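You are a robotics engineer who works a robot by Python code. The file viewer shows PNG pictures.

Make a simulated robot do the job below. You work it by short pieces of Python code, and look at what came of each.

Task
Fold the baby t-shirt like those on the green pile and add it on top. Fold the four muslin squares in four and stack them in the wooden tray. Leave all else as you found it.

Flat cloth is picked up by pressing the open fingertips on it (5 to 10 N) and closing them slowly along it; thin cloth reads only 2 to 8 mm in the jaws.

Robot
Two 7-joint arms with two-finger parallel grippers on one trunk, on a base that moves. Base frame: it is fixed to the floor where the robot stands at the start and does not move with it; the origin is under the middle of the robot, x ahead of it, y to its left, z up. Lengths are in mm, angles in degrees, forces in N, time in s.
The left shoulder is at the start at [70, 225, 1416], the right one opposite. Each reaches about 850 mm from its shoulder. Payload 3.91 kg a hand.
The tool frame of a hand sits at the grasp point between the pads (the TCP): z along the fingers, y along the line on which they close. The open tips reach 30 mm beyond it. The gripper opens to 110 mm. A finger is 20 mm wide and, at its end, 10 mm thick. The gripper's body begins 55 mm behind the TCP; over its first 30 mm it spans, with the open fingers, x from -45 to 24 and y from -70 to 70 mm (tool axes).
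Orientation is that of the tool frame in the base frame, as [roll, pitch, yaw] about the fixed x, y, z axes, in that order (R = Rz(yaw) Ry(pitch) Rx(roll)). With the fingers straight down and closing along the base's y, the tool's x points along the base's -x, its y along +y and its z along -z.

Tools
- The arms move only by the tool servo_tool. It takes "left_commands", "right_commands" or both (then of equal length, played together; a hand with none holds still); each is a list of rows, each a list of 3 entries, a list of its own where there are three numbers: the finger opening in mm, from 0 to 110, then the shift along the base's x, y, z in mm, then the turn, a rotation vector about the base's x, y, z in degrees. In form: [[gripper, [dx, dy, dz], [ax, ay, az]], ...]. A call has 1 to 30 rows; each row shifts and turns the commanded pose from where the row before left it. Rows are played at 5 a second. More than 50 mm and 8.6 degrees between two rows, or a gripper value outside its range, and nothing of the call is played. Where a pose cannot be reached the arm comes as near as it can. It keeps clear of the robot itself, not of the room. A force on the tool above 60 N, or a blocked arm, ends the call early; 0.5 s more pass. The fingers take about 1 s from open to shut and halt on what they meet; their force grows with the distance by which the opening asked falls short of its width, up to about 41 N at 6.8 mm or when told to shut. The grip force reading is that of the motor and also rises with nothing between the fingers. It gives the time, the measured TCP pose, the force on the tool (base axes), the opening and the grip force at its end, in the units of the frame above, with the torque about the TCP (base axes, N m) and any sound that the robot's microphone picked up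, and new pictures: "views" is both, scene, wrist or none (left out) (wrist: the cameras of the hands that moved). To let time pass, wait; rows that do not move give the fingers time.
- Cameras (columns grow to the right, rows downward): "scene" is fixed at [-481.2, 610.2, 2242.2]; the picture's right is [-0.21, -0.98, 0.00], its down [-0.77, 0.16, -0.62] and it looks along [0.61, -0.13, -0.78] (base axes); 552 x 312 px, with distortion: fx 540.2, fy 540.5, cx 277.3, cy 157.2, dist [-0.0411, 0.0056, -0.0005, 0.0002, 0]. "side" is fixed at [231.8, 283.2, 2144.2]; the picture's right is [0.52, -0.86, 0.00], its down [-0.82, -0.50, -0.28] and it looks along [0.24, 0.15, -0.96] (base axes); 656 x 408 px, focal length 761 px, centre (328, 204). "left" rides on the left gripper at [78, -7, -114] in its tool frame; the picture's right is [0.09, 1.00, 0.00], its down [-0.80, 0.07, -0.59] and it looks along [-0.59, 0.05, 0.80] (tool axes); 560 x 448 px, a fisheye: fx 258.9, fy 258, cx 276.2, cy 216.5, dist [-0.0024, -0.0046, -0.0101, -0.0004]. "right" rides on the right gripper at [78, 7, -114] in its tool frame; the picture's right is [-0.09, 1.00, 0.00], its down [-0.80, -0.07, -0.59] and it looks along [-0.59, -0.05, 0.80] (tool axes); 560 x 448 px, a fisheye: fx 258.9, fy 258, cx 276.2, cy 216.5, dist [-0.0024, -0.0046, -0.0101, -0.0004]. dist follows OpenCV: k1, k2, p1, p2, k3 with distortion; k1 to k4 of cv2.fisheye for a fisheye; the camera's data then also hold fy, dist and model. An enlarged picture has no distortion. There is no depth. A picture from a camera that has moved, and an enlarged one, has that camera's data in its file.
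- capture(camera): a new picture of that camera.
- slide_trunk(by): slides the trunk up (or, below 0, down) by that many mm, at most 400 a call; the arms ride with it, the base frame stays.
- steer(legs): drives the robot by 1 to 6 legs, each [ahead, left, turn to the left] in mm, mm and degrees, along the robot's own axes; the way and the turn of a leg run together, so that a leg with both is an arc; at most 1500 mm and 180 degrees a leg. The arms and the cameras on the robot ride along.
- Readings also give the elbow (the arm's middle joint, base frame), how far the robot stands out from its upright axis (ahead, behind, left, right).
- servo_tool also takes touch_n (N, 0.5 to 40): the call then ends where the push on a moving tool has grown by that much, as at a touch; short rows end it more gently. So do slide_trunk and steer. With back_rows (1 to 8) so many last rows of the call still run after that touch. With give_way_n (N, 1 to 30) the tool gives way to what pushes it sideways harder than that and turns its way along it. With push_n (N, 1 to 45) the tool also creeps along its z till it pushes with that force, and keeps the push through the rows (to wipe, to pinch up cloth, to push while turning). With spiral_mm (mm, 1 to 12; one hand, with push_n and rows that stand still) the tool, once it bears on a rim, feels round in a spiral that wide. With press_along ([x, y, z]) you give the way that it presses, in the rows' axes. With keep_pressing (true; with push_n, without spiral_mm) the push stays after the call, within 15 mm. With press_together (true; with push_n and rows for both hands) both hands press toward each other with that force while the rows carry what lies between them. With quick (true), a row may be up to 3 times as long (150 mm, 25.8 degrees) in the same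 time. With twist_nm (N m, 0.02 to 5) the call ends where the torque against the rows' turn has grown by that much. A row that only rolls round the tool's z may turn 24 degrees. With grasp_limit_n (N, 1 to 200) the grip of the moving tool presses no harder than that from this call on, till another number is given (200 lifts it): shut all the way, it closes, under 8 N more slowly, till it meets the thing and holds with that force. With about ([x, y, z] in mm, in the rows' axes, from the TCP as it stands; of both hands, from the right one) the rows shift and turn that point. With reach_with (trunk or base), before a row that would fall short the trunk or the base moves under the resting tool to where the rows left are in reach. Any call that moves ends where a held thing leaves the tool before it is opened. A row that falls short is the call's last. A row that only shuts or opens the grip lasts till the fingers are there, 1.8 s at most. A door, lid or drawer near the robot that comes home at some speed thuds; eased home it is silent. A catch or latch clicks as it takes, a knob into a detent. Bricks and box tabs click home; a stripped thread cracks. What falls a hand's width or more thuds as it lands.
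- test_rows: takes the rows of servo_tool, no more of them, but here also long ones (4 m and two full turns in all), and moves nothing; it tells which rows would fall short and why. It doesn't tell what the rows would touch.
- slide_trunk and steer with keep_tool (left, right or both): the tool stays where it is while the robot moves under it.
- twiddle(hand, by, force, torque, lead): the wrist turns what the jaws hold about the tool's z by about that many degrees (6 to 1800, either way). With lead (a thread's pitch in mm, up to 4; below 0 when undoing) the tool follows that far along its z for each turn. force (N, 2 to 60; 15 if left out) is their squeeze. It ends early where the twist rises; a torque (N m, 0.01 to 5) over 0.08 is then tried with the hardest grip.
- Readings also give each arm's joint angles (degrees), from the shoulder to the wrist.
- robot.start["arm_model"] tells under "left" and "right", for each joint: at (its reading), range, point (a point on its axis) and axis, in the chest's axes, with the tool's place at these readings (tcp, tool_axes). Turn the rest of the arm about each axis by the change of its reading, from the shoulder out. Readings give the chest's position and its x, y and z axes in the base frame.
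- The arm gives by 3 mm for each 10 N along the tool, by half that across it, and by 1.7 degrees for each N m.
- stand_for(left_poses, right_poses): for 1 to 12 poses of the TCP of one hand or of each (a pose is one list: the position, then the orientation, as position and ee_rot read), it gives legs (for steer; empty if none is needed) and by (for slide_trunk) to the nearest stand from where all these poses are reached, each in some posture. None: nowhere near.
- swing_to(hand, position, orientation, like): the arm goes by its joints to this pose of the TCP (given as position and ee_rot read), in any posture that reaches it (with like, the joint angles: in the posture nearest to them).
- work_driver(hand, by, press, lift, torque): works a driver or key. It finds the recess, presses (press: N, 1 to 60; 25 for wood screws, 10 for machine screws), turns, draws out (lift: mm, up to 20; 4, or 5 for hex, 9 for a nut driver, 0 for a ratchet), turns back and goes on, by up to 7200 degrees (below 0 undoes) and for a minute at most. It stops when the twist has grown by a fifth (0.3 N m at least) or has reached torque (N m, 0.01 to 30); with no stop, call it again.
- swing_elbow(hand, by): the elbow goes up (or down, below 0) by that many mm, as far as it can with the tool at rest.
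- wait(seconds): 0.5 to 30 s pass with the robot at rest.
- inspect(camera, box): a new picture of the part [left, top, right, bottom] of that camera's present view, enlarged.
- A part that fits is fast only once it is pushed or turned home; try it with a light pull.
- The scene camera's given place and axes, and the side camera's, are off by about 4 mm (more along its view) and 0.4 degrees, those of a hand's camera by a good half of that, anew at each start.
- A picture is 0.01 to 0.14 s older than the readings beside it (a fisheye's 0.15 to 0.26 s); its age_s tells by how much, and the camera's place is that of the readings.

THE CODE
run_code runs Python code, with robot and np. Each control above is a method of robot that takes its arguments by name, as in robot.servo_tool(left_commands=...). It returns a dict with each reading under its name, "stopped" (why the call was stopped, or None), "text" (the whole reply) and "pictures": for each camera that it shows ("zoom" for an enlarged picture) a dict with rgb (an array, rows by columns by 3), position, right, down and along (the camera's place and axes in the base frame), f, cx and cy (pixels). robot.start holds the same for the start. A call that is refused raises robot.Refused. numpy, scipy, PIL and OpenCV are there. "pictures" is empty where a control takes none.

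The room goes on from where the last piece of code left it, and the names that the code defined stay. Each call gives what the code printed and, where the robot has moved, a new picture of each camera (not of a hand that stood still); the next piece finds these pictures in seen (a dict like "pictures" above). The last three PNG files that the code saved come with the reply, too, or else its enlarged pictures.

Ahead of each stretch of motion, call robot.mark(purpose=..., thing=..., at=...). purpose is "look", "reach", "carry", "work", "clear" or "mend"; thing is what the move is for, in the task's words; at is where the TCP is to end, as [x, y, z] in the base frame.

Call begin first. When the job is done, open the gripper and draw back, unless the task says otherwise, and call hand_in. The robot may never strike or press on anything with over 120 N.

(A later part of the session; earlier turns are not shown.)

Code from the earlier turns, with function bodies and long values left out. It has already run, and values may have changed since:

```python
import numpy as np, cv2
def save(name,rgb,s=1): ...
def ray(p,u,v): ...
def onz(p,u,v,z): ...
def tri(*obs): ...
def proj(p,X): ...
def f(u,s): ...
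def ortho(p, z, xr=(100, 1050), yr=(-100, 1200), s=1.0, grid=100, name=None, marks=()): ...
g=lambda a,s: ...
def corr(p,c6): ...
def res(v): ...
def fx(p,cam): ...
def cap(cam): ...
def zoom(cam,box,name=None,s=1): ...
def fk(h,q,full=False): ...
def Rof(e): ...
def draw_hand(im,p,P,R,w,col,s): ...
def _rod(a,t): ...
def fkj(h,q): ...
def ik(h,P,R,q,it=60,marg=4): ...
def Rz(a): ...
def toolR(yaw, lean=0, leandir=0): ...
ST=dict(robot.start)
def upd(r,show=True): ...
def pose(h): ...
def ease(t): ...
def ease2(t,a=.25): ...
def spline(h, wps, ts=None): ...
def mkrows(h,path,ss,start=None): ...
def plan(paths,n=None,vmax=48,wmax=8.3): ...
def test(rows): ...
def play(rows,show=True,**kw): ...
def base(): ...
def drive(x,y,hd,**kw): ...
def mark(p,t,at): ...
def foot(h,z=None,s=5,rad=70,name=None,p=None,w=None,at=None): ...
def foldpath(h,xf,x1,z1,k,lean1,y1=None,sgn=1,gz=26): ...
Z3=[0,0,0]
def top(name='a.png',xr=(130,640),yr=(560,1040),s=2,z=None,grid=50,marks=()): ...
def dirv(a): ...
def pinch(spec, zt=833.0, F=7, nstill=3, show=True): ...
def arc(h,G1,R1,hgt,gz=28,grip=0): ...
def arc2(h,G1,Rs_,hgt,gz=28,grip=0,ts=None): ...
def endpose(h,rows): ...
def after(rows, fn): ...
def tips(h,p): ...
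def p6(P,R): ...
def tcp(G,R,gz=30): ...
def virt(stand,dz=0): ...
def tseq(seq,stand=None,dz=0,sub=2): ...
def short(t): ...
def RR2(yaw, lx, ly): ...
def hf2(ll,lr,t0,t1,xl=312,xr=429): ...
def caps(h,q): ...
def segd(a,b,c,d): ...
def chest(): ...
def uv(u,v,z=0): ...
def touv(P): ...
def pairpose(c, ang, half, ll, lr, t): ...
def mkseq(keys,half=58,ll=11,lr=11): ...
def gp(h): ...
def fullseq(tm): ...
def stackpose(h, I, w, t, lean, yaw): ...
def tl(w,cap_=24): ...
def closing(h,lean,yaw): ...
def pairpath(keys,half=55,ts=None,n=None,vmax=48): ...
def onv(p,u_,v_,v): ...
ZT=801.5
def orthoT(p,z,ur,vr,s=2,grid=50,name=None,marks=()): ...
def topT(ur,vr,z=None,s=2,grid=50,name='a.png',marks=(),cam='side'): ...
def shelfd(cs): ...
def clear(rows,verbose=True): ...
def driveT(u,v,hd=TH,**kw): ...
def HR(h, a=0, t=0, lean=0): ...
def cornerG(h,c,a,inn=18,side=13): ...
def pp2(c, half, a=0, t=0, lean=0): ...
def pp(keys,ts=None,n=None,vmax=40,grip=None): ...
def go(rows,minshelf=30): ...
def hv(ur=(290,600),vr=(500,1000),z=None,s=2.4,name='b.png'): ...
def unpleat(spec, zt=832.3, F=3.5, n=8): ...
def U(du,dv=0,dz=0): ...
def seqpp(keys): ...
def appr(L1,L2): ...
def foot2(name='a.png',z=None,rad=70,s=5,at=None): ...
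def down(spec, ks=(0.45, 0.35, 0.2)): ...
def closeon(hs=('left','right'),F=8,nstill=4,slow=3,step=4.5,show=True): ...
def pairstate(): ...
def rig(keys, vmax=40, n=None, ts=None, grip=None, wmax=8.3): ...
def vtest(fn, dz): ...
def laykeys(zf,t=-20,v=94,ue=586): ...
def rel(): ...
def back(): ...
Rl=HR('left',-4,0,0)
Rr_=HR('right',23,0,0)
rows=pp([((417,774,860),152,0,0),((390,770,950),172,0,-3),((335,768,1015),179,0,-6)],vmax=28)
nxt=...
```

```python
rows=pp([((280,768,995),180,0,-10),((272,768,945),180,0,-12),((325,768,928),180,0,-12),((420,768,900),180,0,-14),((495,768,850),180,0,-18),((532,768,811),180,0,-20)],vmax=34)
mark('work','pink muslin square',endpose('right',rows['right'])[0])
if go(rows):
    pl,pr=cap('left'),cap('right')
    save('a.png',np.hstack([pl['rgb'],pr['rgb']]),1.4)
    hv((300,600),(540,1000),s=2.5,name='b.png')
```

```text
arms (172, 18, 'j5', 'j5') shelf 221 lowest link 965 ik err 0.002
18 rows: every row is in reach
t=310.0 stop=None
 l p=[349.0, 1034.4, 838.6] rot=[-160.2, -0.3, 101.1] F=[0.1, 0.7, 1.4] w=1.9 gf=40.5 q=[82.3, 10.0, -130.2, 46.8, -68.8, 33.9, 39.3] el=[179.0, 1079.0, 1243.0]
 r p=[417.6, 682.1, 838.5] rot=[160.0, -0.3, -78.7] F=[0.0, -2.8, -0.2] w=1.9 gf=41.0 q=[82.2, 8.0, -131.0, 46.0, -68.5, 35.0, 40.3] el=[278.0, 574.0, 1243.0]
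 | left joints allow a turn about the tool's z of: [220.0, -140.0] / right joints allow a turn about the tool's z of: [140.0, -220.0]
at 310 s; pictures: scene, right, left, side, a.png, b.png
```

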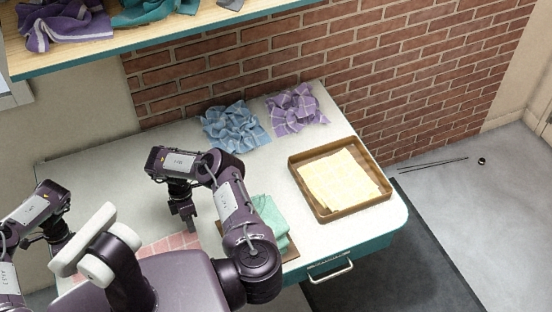

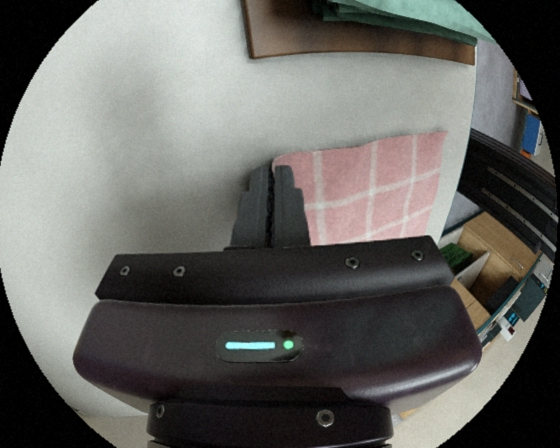

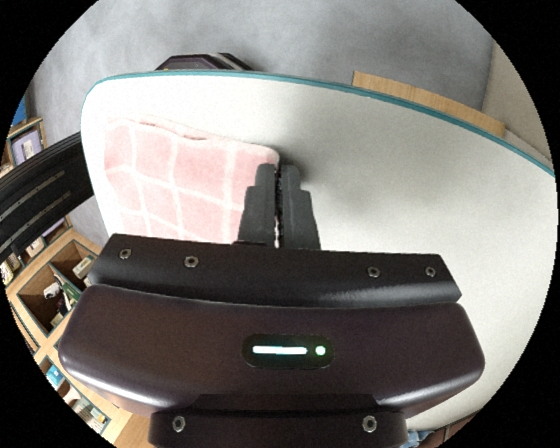

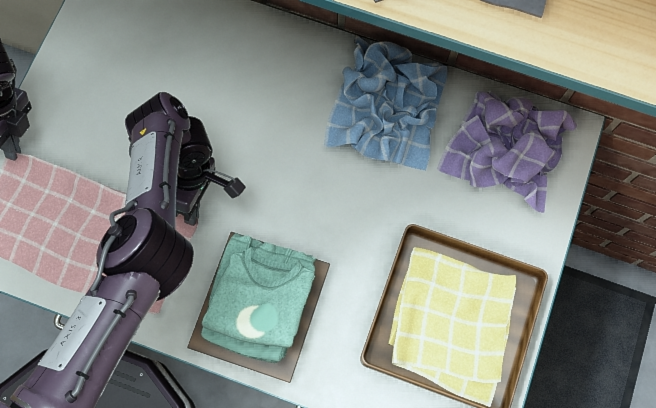

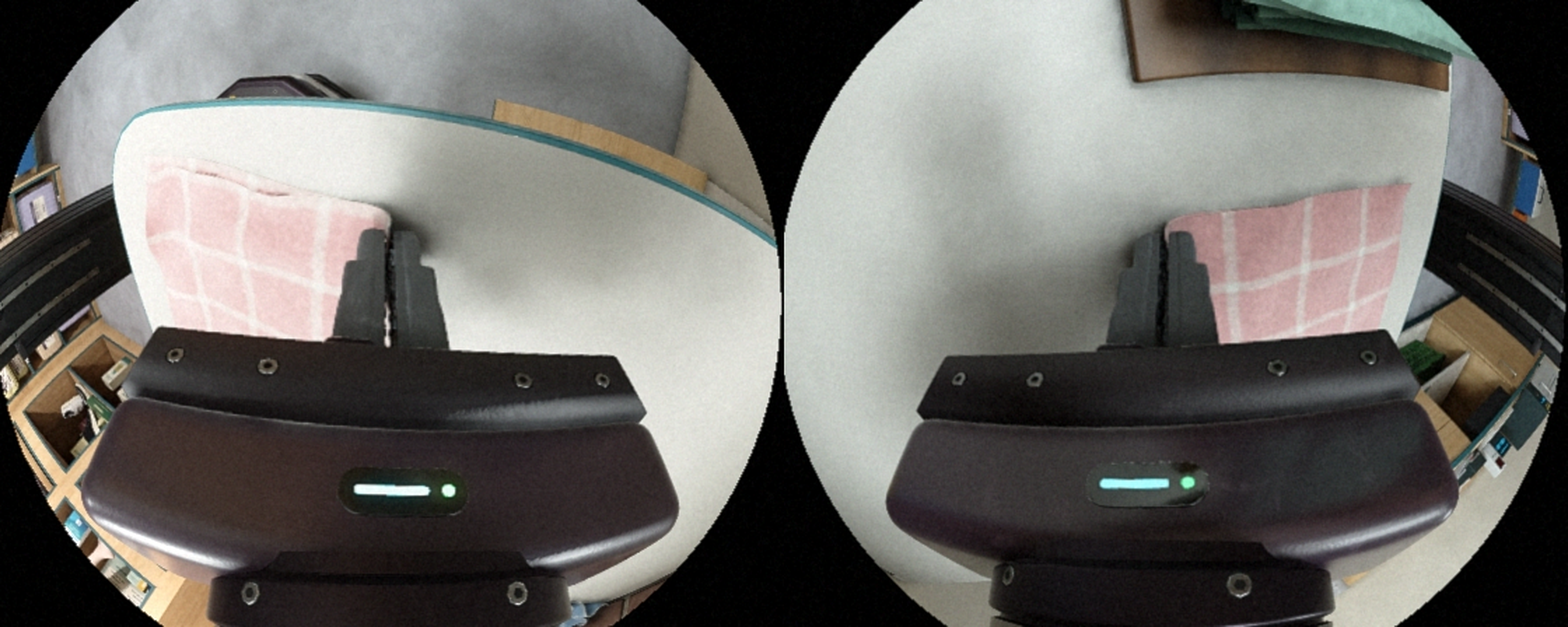

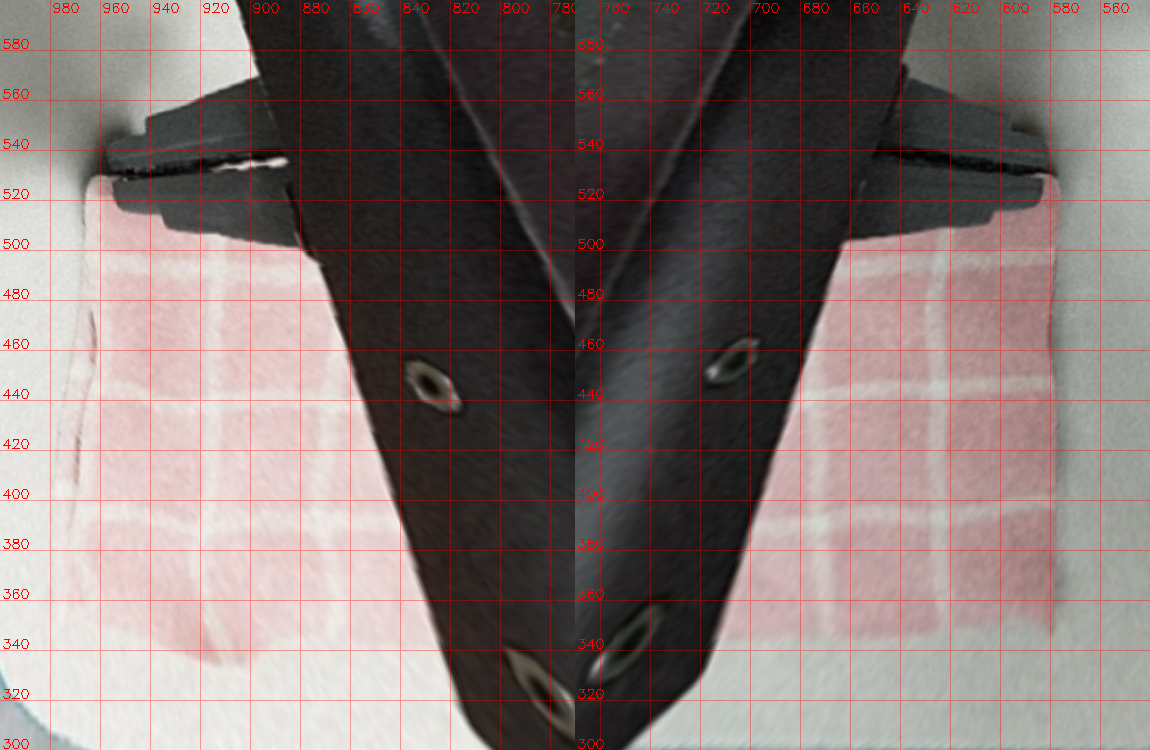

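```python
def rel(): return {h:[[14,Z3,Z3],[26,U(-1,0,2),Z3],[26,U(3,0,10),Z3],[26,U(6,0,16),Z3]] for h in('left','right')}
def to2nd(uf,un,vc,L1=3,L2=7,w=41):
    Rl=HR('left',-90,0,L1);Rr_=HR('right',-90,0,L2)
    Rl1=HR('left',-30,-10,2);Rr1=HR('right',-40,-8,4)
    return plan({'left':spline('left',[(tcp(uv(uf+22,vc+115,868),Rl1),Rl1,w),(tcp(uv(uf,vc,826),Rl),Rl,w)],[.42,1]),'right':spline('right',[(tcp(uv(un+55,vc-140,872),Rr1),Rr1,w),(tcp(uv(un,vc,826),Rr_),Rr_,w)],[.48,1])},vmax=36)
rows=after(rel(),lambda:to2nd(525,368,772))
mark('reach','pink muslin square',uv(368,772,856))
if go(rows):
    foot2(rad=70,s=5,z=ZT+1.5)
    pl,pr=cap('left'),cap('right')
    save('b.png',np.vstack([orthoT(pl,ZT+2,(440,580),(550,1000),3,20),orthoT(pr,ZT+2,(320,460),(550,1000),3,20)]))
```

```text
arms (1, 21, 'j5', 'j5') shelf 197 lowest link 964 ik err 0.02
21 rows: every row is in reach
t=315.9 stop=None
 l p=[368.8, 859.0, 856.9] rot=[-179.6, 3.4, 11.0] F=[0.3, 1.1, 1.7] w=40.0 gf=0.1 q=[89.0, -1.1, -127.7, 65.6, -56.0, 16.5, -18.9] el=[196.0, 1022.0, 1278.0]
 r p=[208.9, 827.2, 856.0] rot=[179.9, 7.0, -168.7] F=[-0.9, -1.2, 1.0] w=40.0 gf=0.0 q=[58.6, 14.0, -91.7, 99.0, -84.2, -38.8, 173.3] el=[242.0, 540.0, 1141.0]
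 | left joints allow a turn about the tool's z of: [170.0, -210.0] / right joints allow a turn about the tool's z of: [0.0, -360.0]
left [525.5 772.1 803. ]
right [367.9 771.6 803. ]
at 316 s; pictures: scene, right, left, side, a.png, b.png
```

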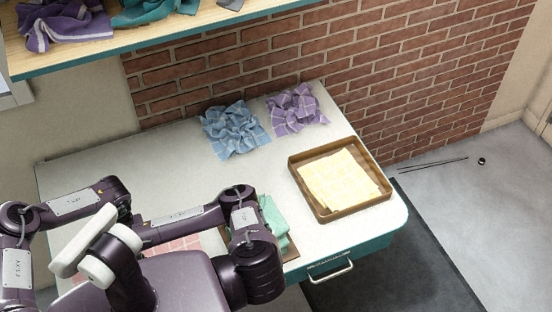

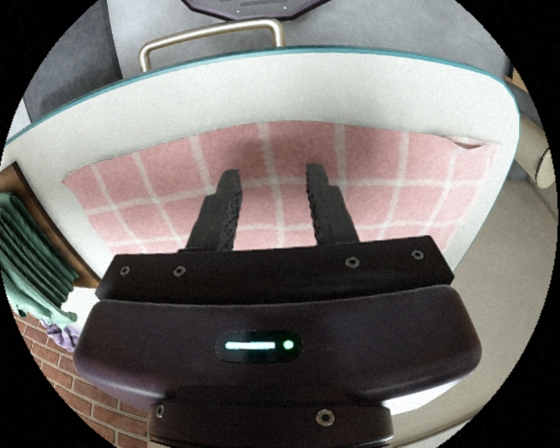

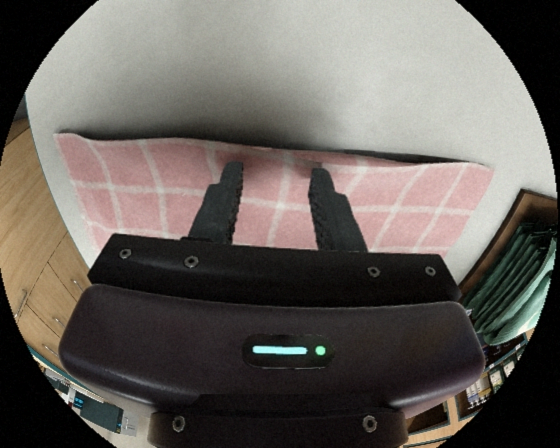

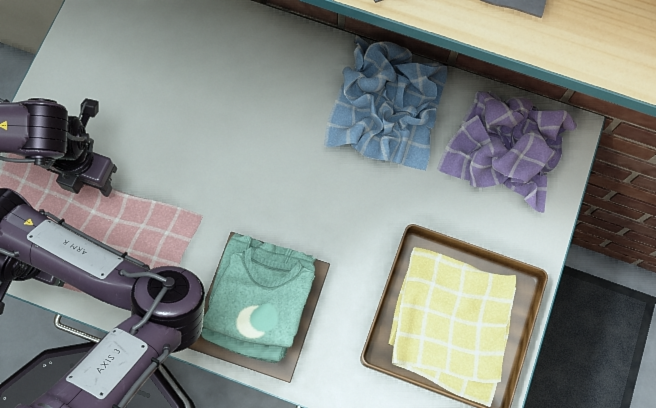

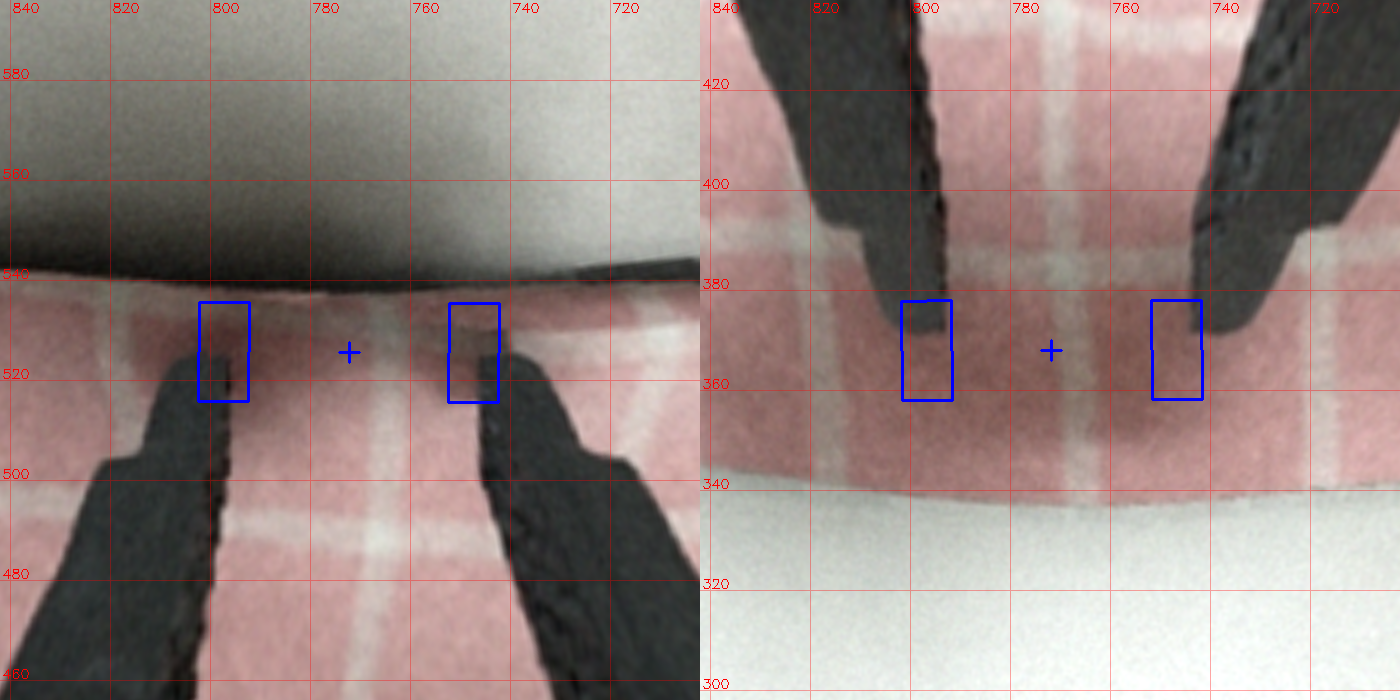

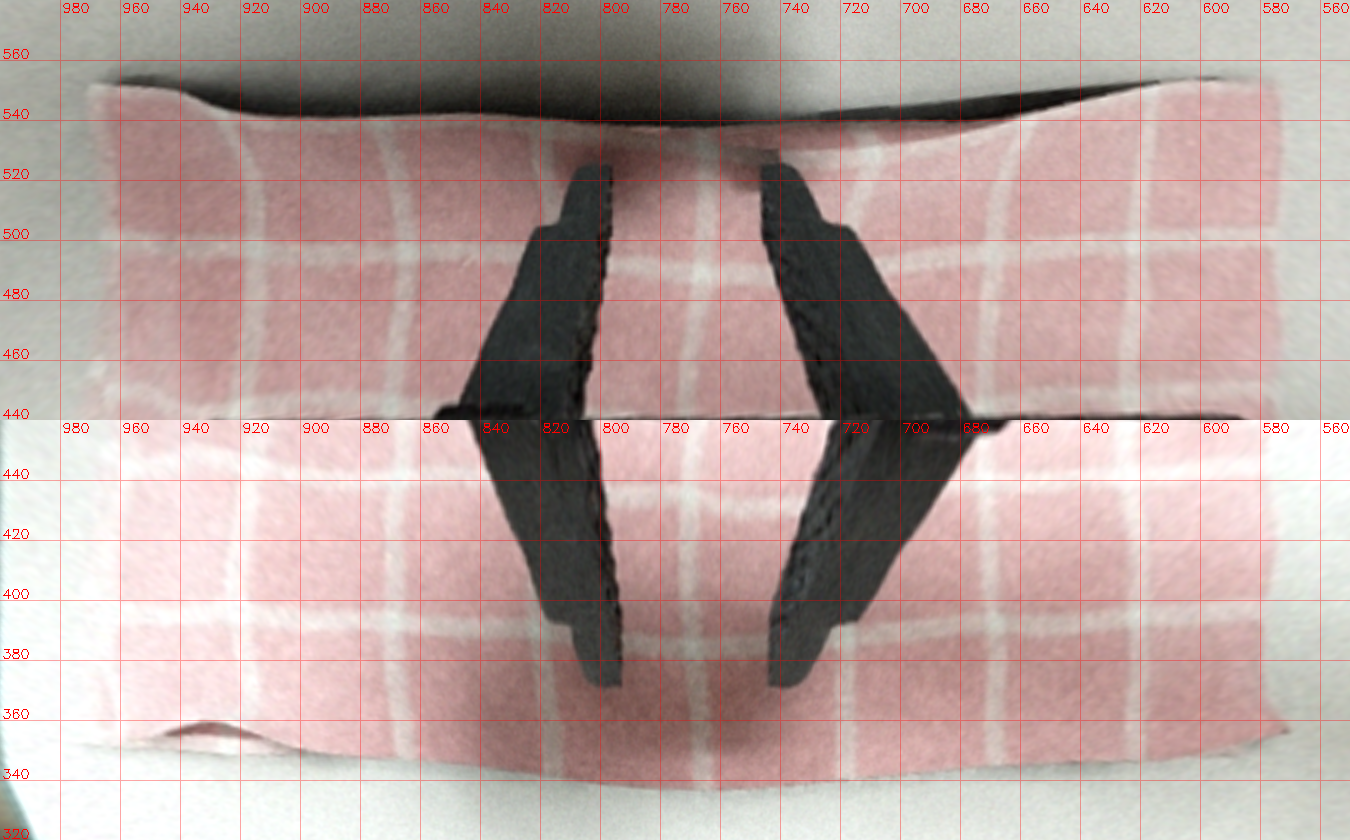

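```python
rows=down({'left':(523,766,802.8,41),'right':(357,767,803.3,41)},ks=(.4,.35,.25));clear(rows)
if test(rows):
    play(rows,show=False)
    mark('work','pink muslin square',pose('right')[0])
    closeon(F=9,nstill=3,slow=3,step=5)
    pl,pr=cap('left'),cap('right')
    save('a.png',np.vstack([orthoT(pl,ZT+2,(440,580),(550,1000),3,20),orthoT(pr,ZT+2,(320,460),(550,1000),3,20)]))
    save('b.png',np.hstack([zoom('left',[220,100,340,220])['rgb'],zoom('right',[210,100,330,220])['rgb']]),1.2)
```

```text
arms (14, 1, 'j5', 'j5') shelf 255 lowest link 973 ik err 0.005
3 rows: every row is in reach
t=323.6 stop=None
 l p=[366.6, 852.2, 831.8] rot=[-179.7, 3.1, 11.1] F=[0.1, 1.9, 9.8] w=1.6 gf=41.2 q=[83.8, -2.5, -125.9, 60.4, -56.9, 13.7, -21.8] el=[194.0, 1014.0, 1251.0]
 r p=[199.9, 822.0, 832.5] rot=[179.9, 7.2, -168.9] F=[-0.7, -0.4, 9.0] w=1.9 gf=41.1 q=[59.0, 14.4, -96.9, 98.2, -77.9, -39.0, 171.7] el=[242.0, 538.0, 1141.0]
 | left joints allow a turn about the tool's z of: [160.0, -270.0] / right joints allow a turn about the tool's z of: [0.0, -360.0]
at 324 s; pictures: scene, right, left, side, a.png, b.png
```

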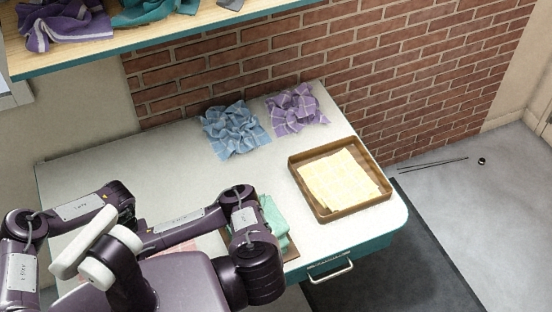

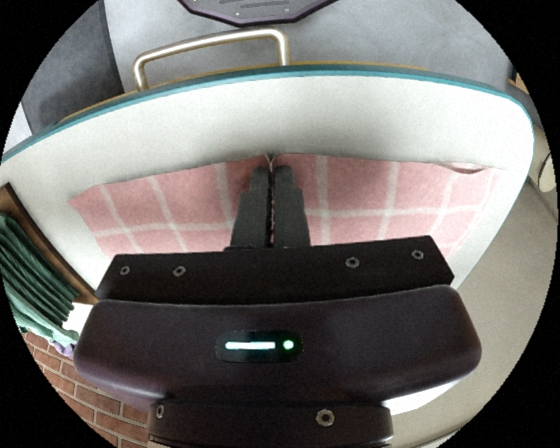

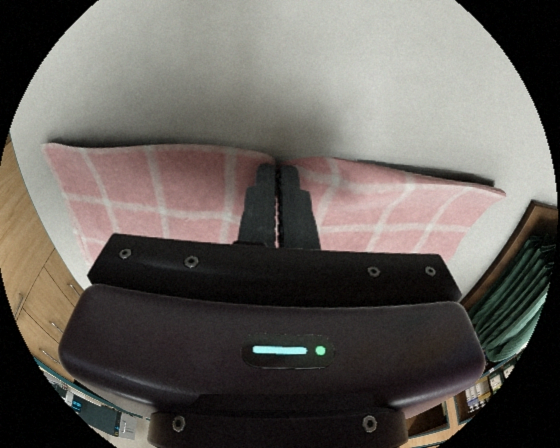

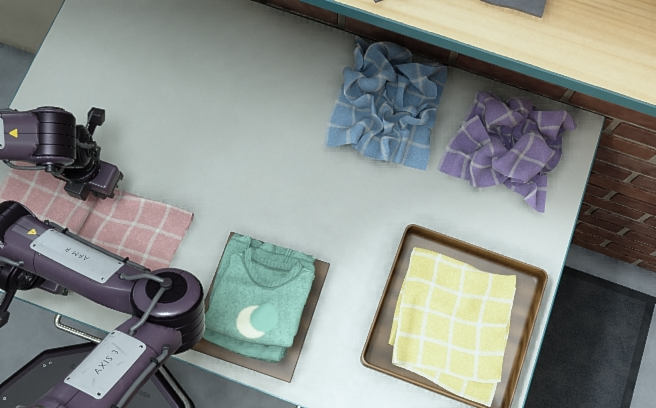

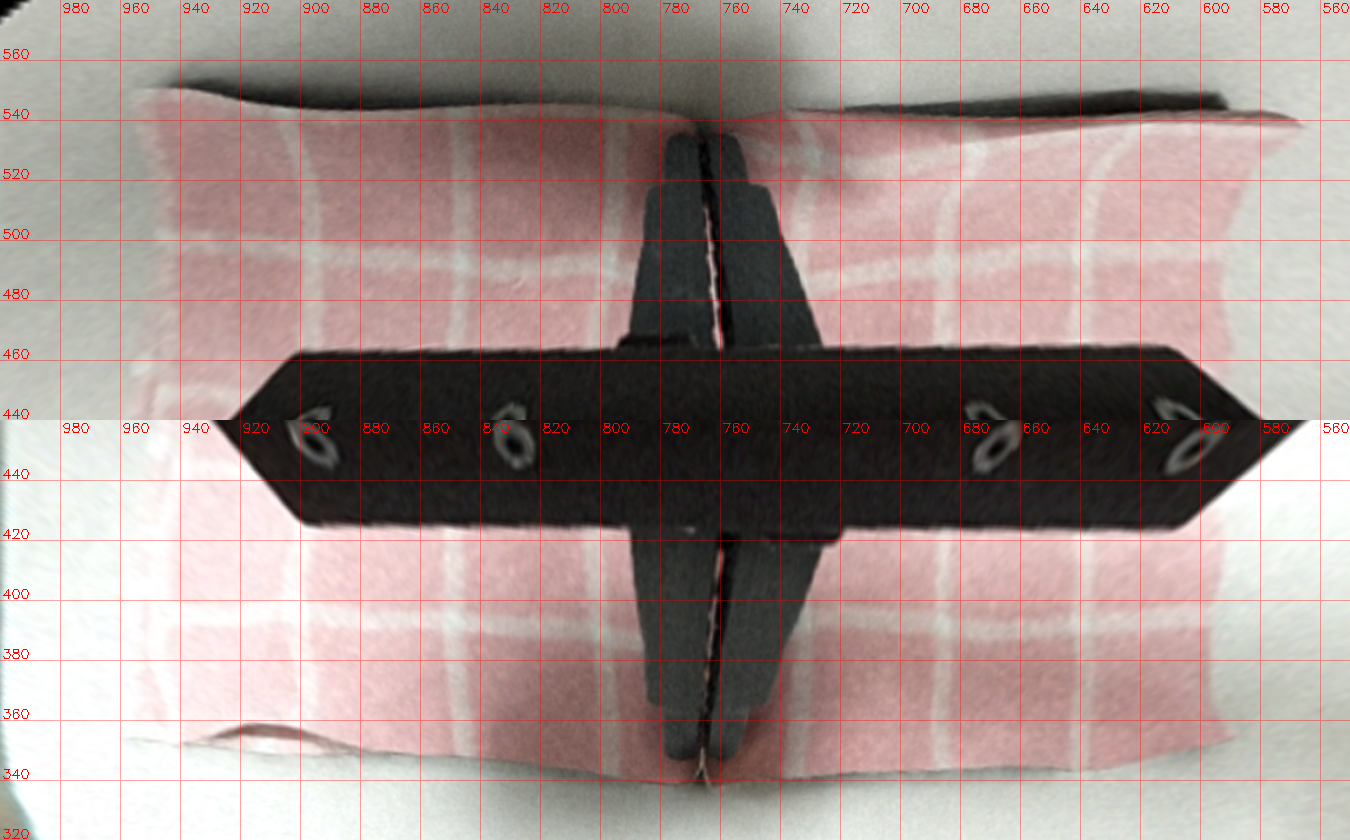

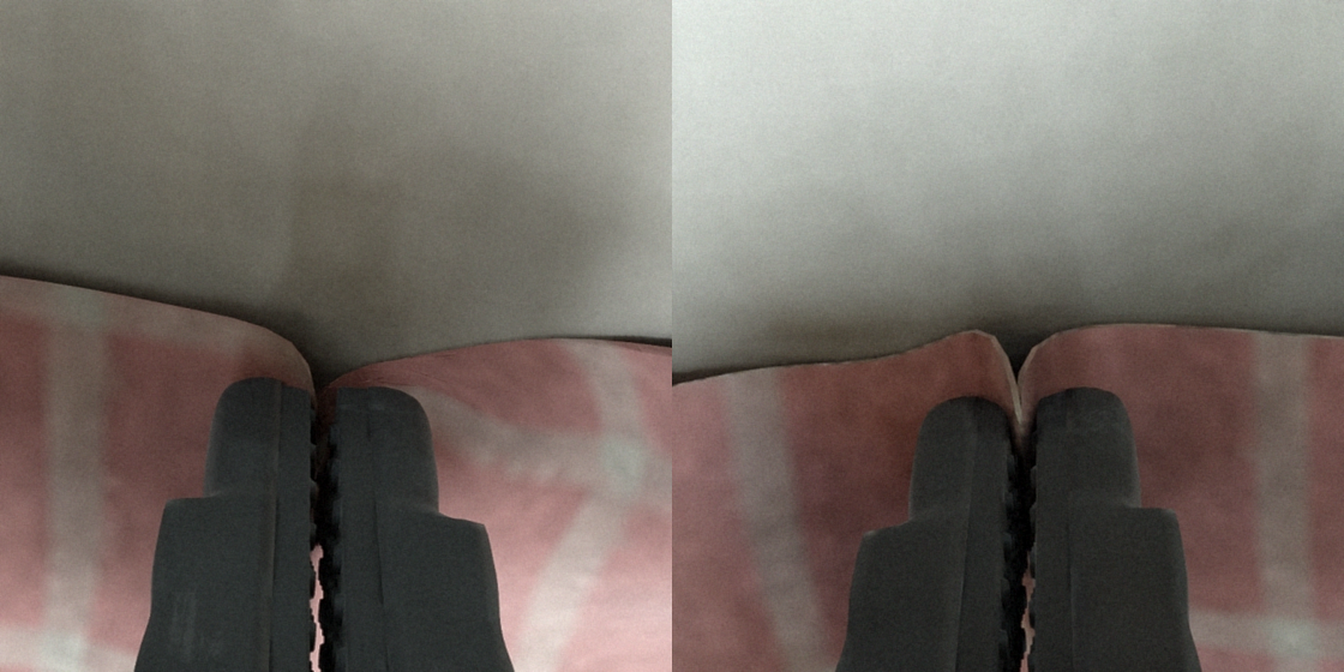

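```python
c0,a0,hf,_=pairstate();print(c0,a0,hf);b=touv(np.r_[base()[:2],0]);print(b,ST['trunk travel left (down, up)'])
lift=rig([((c0[0],c0[1],880),a0),((c0[0]-8,c0[1],985),a0+12),((385,c0[1],1070),-35),((b[0]+318,b[1],1095),0)],vmax=38)
clear(lift);test(lift)
def lk(zf,t,v,ue,du=0,u0=352):
    return [((u0+du,v,985),0,t*.2),((400+du,v,978),0,t*.45),((475+du,v,950),0,t*.7),((535+du,v,905),0,t*.9),((ue-25+du,v,zf+44),0,t),((ue+du,v,zf+8),0,t)]
for ub in(43,70):
  for t in(-12,-16):
    print(ub,t,end=' ');allr=after(lift,lambda:rig(lk(812,t,b[1],604,b[0]-ub),vmax=40));print(short(robot.test_rows(**{h+'_commands':[[0,[float(x) for x in np.sum([r[1] for r in rr[i:i+2]],0)],[float(x) for x in np.sum([r[2] for r in rr[i:i+2]],0)]] for i in range(0,len(rr),2)] for h,rr in allr.items()})['text']))
```

```text
[440.2 767.  802.3] -90.83841497440216 82.01631551884968
[ 19.6 764.7   0. ] [-791.0, 149.0]
arms (11, 5, 'j5', 'j5') shelf 144 lowest link 976 ik err 0.173
21 rows: right hand would fall short: row 3, 4, 5, 6, 7 (row 3: joint 5, 7 at its end (1 is at the shoulder); short by 11.0 mm and 0.0 degrees; another posture of the arm reaches the last pose; with reach_with the robot looks for a place from which the rows are in reach)
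43 -12 right hand: row 2, 3, 4, 5 (row 2: joint 5, 7 at its end; short by 37.0 mm and 0.0 degrees
43 -16 right hand: row 2, 3, 4, 5 (row 2: joint 5, 7 at its end; short by 37.0 mm and 0.0 degrees
70 -12 right hand: row 2, 3, 4, 5 (row 2: joint 5, 7 at its end; short by 37.0 mm and 0.0 degrees
70 -16 right hand: row 2, 3, 4, 5 (row 2: joint 5, 7 at its end; short by 37.0 mm and 0.0 degrees
at 324 s; pictures: scene, side
```

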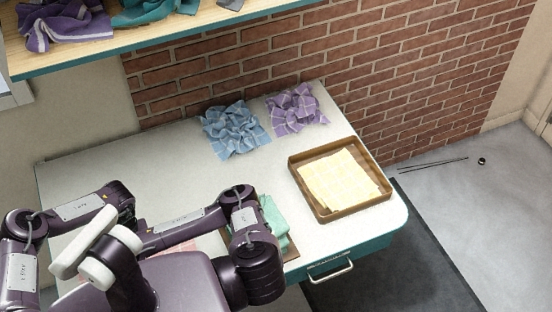

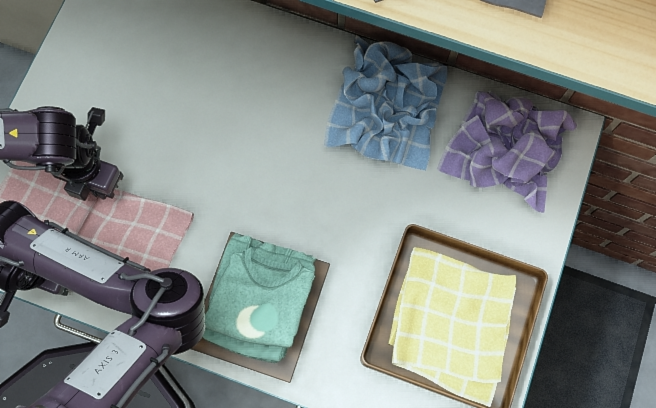

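```python
def lift2():
    c0,a0,hf,_=pairstate();b=touv(np.r_[base()[:2],0])
    return rig([((c0[0]-4,c0[1],c0[2]+45),a0+10),((390,c0[1],1060),-40),((b[0]+315,b[1],1092),0)],vmax=38)
mark('carry','pink muslin square',uv(335,680,1122))
upd(robot.slide_trunk(by=135.))
pl,pr=cap('left'),cap('right')
save('a.png',np.hstack([zoom('left',[160,60,400,300])['rgb'],zoom('right',[150,60,390,300])['rgb']]),1.3)
rows=lift2();clear(rows);test(rows)
```

```text
t=325.9 stop=None
 l p=[367.1, 852.4, 962.9] rot=[-179.7, 3.3, 11.1] F=[-0.4, 0.1, 0.5] w=1.6 gf=41.0 q=[83.5, -2.5, -125.9, 60.5, -56.7, 13.4, -21.8] el=[194.0, 1014.0, 1385.0]
 r p=[200.8, 821.2, 963.3] rot=[-180.0, 7.1, -168.9] F=[-1.0, -1.7, -0.4] w=1.9 gf=40.8 q=[58.8, 14.4, -97.4, 98.0, -77.5, -39.3, 171.6] el=[241.0, 538.0, 1275.0]
arms (23, 1, 'j5', 'j5') shelf 132 lowest link 1109 ik err 0.002
15 rows: every row is in reach
at 326 s; pictures: scene, right, left, side, a.png
```

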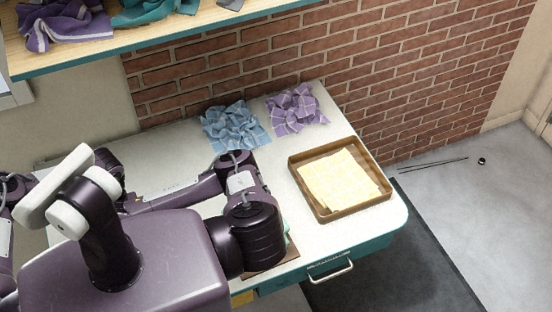

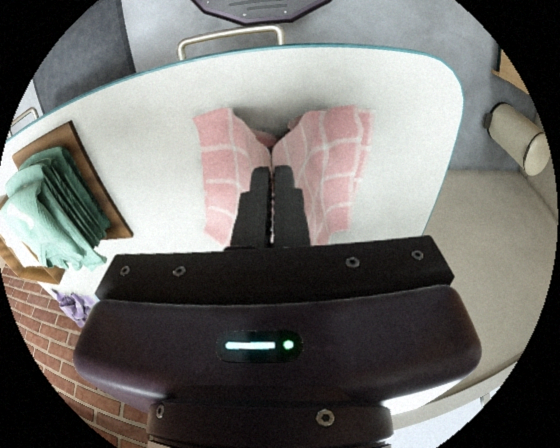

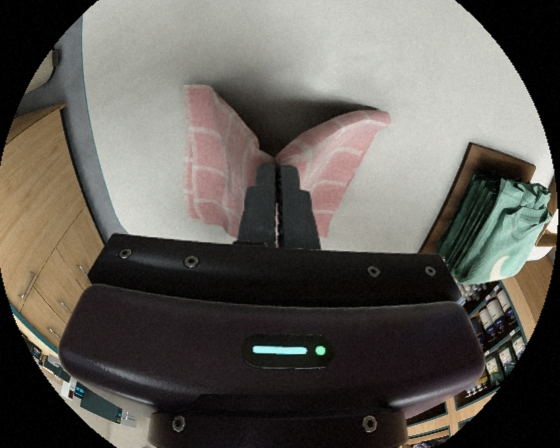

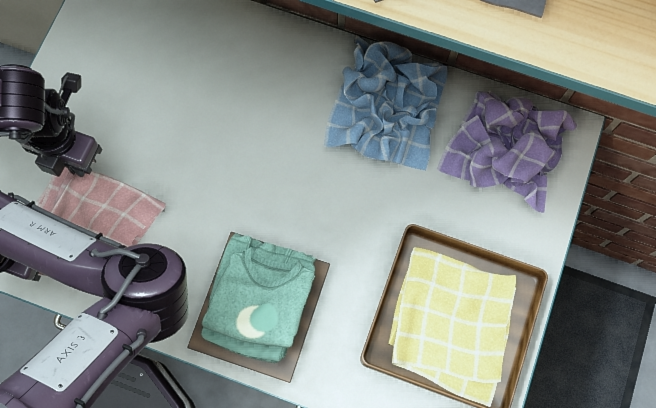

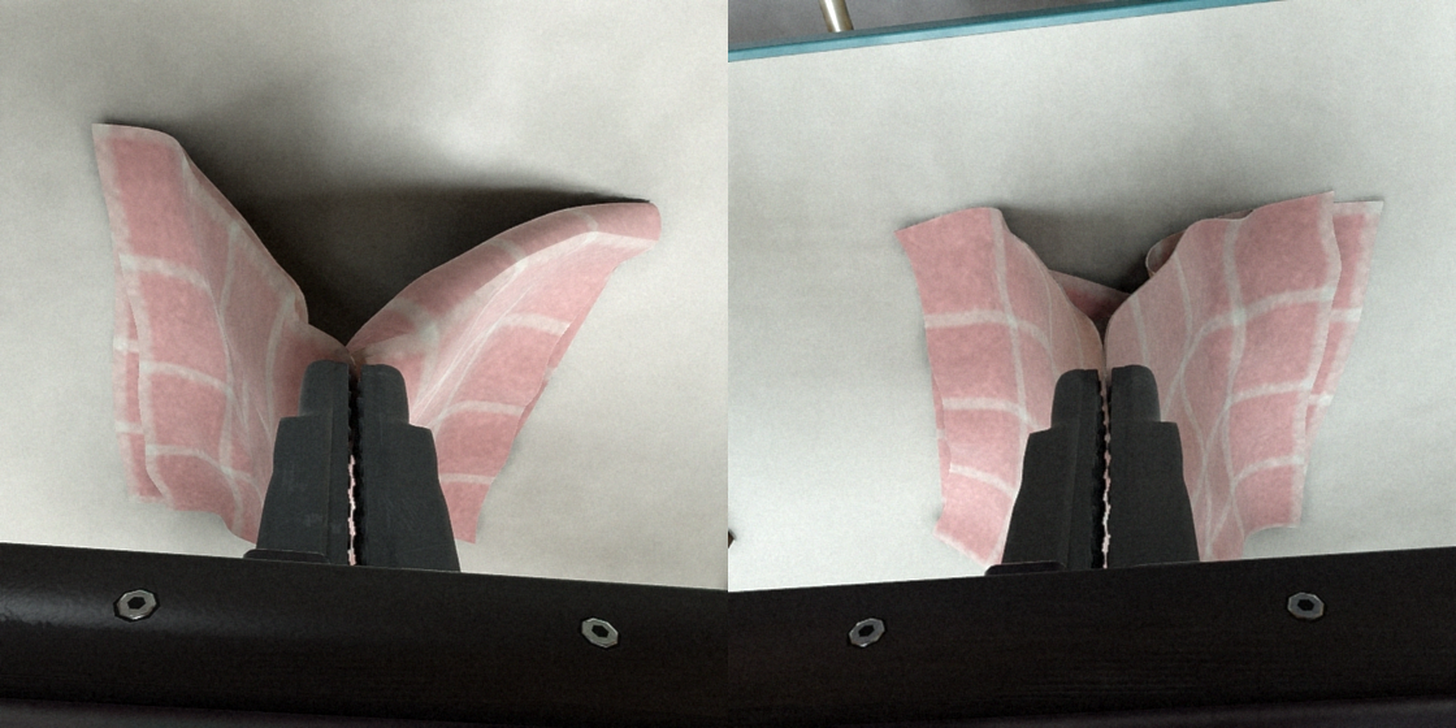

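```python
mark('mend','pink muslin square',uv(357,767,845))
upd(robot.slide_trunk(by=-118.))
pl,pr=cap('left'),cap('right')
save('a.png',np.vstack([orthoT(pl,ZT+2,(440,580),(550,1000),3,20),orthoT(pr,ZT+2,(320,460),(550,1000),3,20)]))
save('b.png',np.hstack([zoom('left',[160,60,400,300])['rgb'],zoom('right',[150,60,390,300])['rgb']]),1.3)
```

```text
t=328.2 stop=None
 l p=[366.5, 852.3, 846.1] rot=[-179.7, 3.3, 11.1] F=[0.0, 0.2, 1.3] w=1.6 gf=40.5 q=[83.5, -2.5, -125.8, 60.4, -56.9, 13.4, -21.9] el=[194.0, 1014.0, 1267.0]
 r p=[200.1, 820.7, 846.6] rot=[180.0, 7.2, -168.9] F=[0.2, -0.4, 1.4] w=1.9 gf=41.0 q=[58.8, 14.4, -97.3, 98.1, -77.6, -39.4, 171.6] el=[241.0, 538.0, 1157.0]
at 328 s; pictures: scene, right, left, side, a.png, b.png
```

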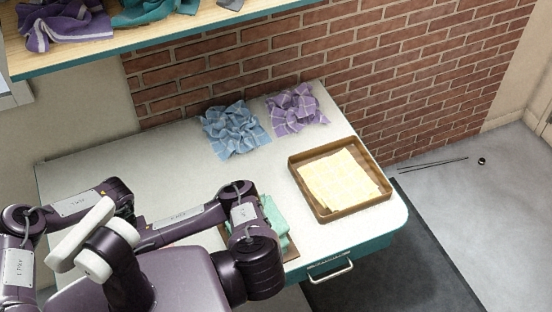

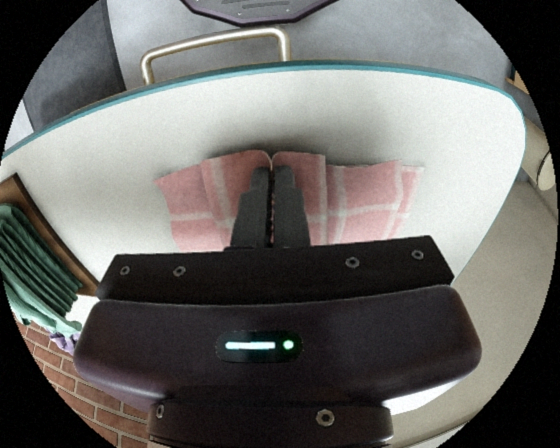

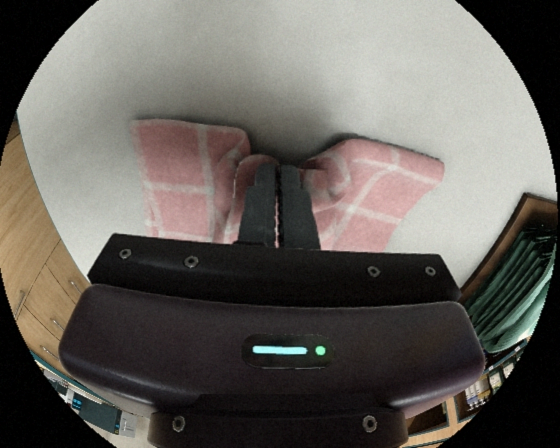

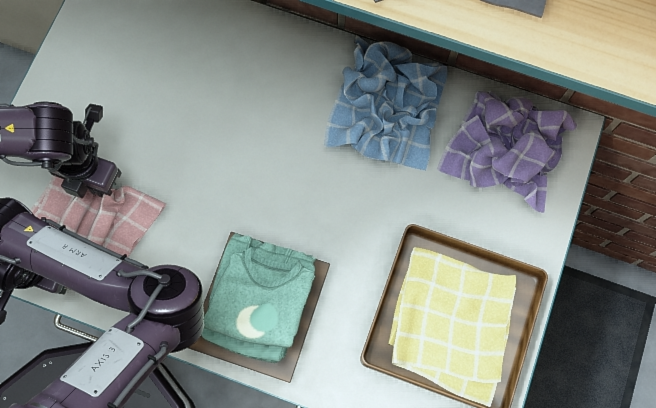

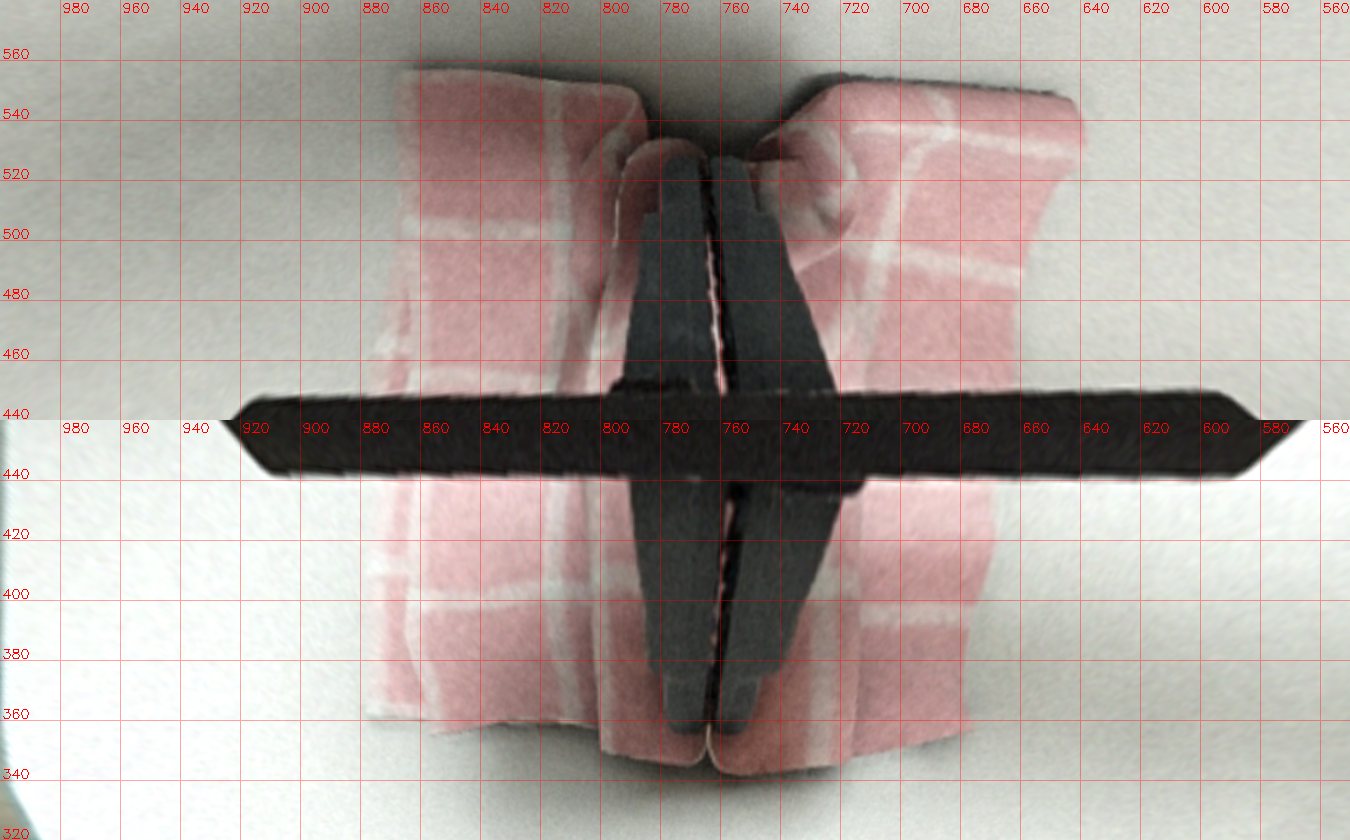

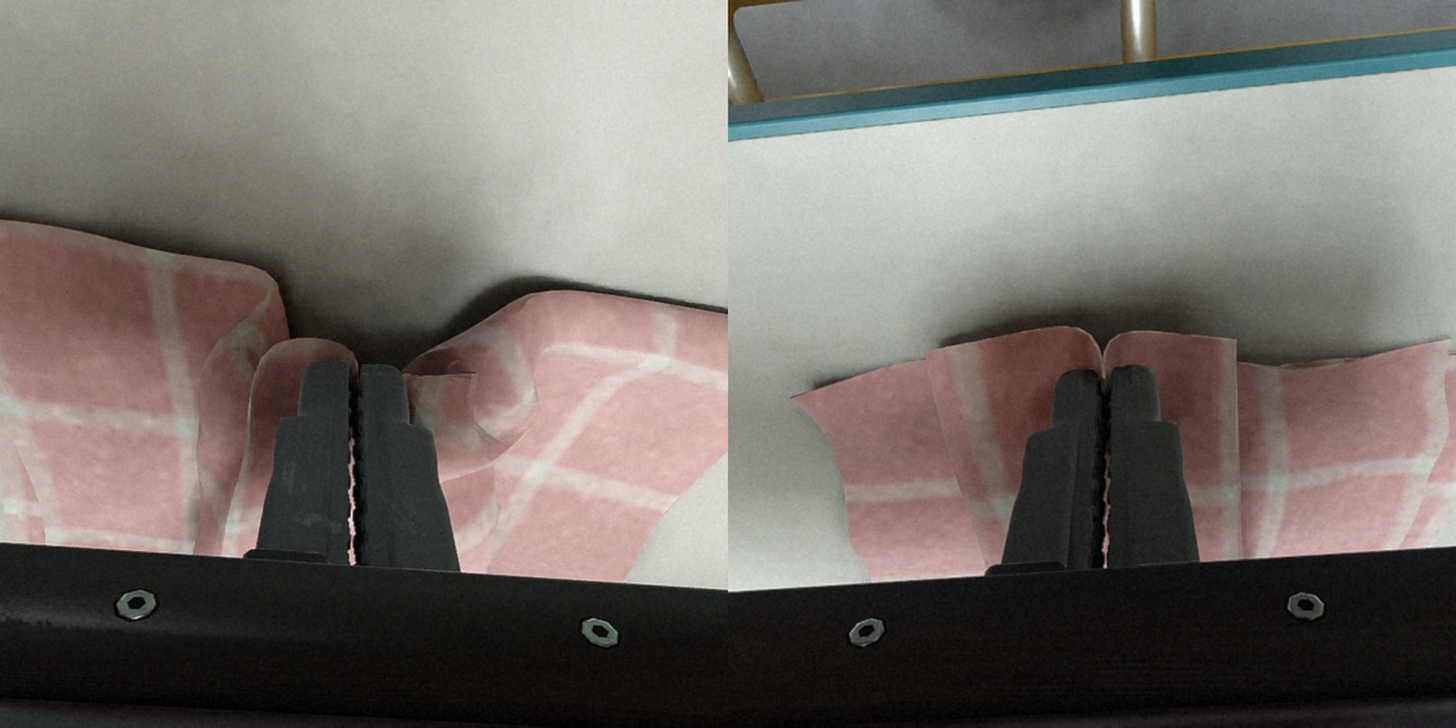

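```python
r0={h:[[14,Z3,Z3],[28,U(0,0,3),Z3],[28,U(0,0,14),Z3],[28,U(0,0,22),Z3]] for h in('left','right')}
Rl=HR('left',0,0,5);Rr_=HR('right',-7,0,5)
def mv():
    Rl1=HR('left',-45,0,4);Rr1=HR('right',-48,0,7)
    return plan({'left':spline('left',[(tcp(uv(520,835,868),Rl1),Rl1,60),(tcp(uv(455,850,832),Rl),Rl,96)]),'right':spline('right',[(tcp(uv(385,695,868),Rr1),Rr1,60),(tcp(uv(455,684,832),Rr_),Rr_,96)])},vmax=36)
rows=after(r0,mv)
mark('mend','pink muslin square',uv(455,684,862))
if go(rows):
    foot2(rad=110,s=3.2,z=ZT+2)
```

```text
arms (17, 4, 'j5', 'j5') shelf 213 lowest link 987 ik err 0.058
19 rows: right hand would fall short: row 4 (row 4: joint 5, 7 at its end (1 is at the shoulder); short by 19.0 mm and 0.0 degrees; another posture of the arm reaches the last pose; with reach_with the robot looks for a place from which the rows are in reach)
NOT PLAYED
at 328 s; pictures: scene, side
```

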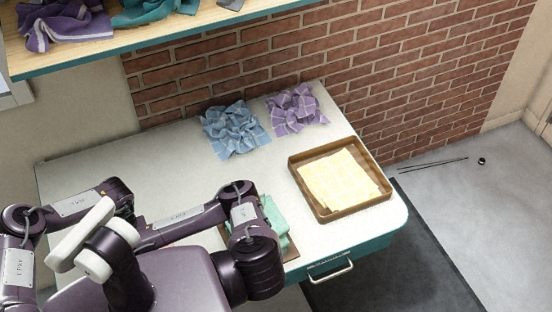

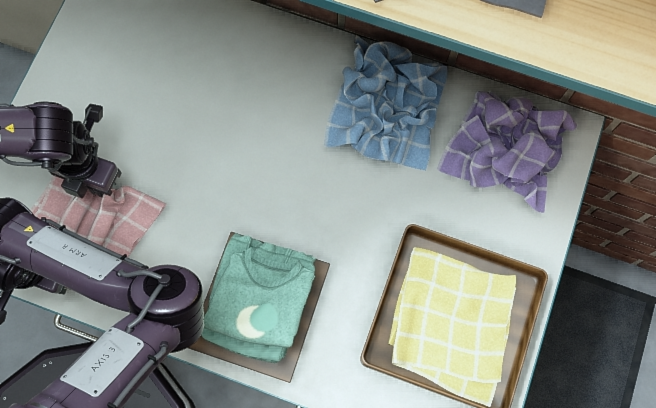

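```python
play({h:[[14,Z3,Z3],[28,U(0,0,2),Z3]] for h in('left','right')},show=False)
upd(robot.slide_trunk(by=50.),False)
rows=mv()
if go(rows):
    foot2(rad=110,s=3.2,z=ZT+2)
```

```text
arms (23, 1, 'j5', 'j5') shelf 212 lowest link 1002 ik err 0.002
15 rows: every row is in reach
t=334.0 stop=None
 l p=[281.5, 925.0, 862.5] rot=[-180.0, 4.8, 101.3] F=[1.3, 2.1, 2.1] w=95.7 gf=0.1 q=[69.3, 27.3, -107.1, 86.0, -57.6, -14.0, 56.6] el=[126.0, 1153.0, 1260.0]
 r p=[315.0, 756.9, 862.8] rot=[179.9, 5.2, -86.2] F=[-1.9, -1.2, 0.6] w=95.4 gf=0.0 q=[71.2, 25.2, -110.1, 86.0, -55.6, -13.1, 65.9] el=[263.0, 486.0, 1266.0]
 | left joints allow a turn about the tool's z of: [250.0, -130.0] / right joints allow a turn about the tool's z of: [120.0, -260.0]
left [454.3 851.  803.5]
right [455.1 684.8 803.5]
at 334 s; pictures: scene, right, left, side, a.png
```

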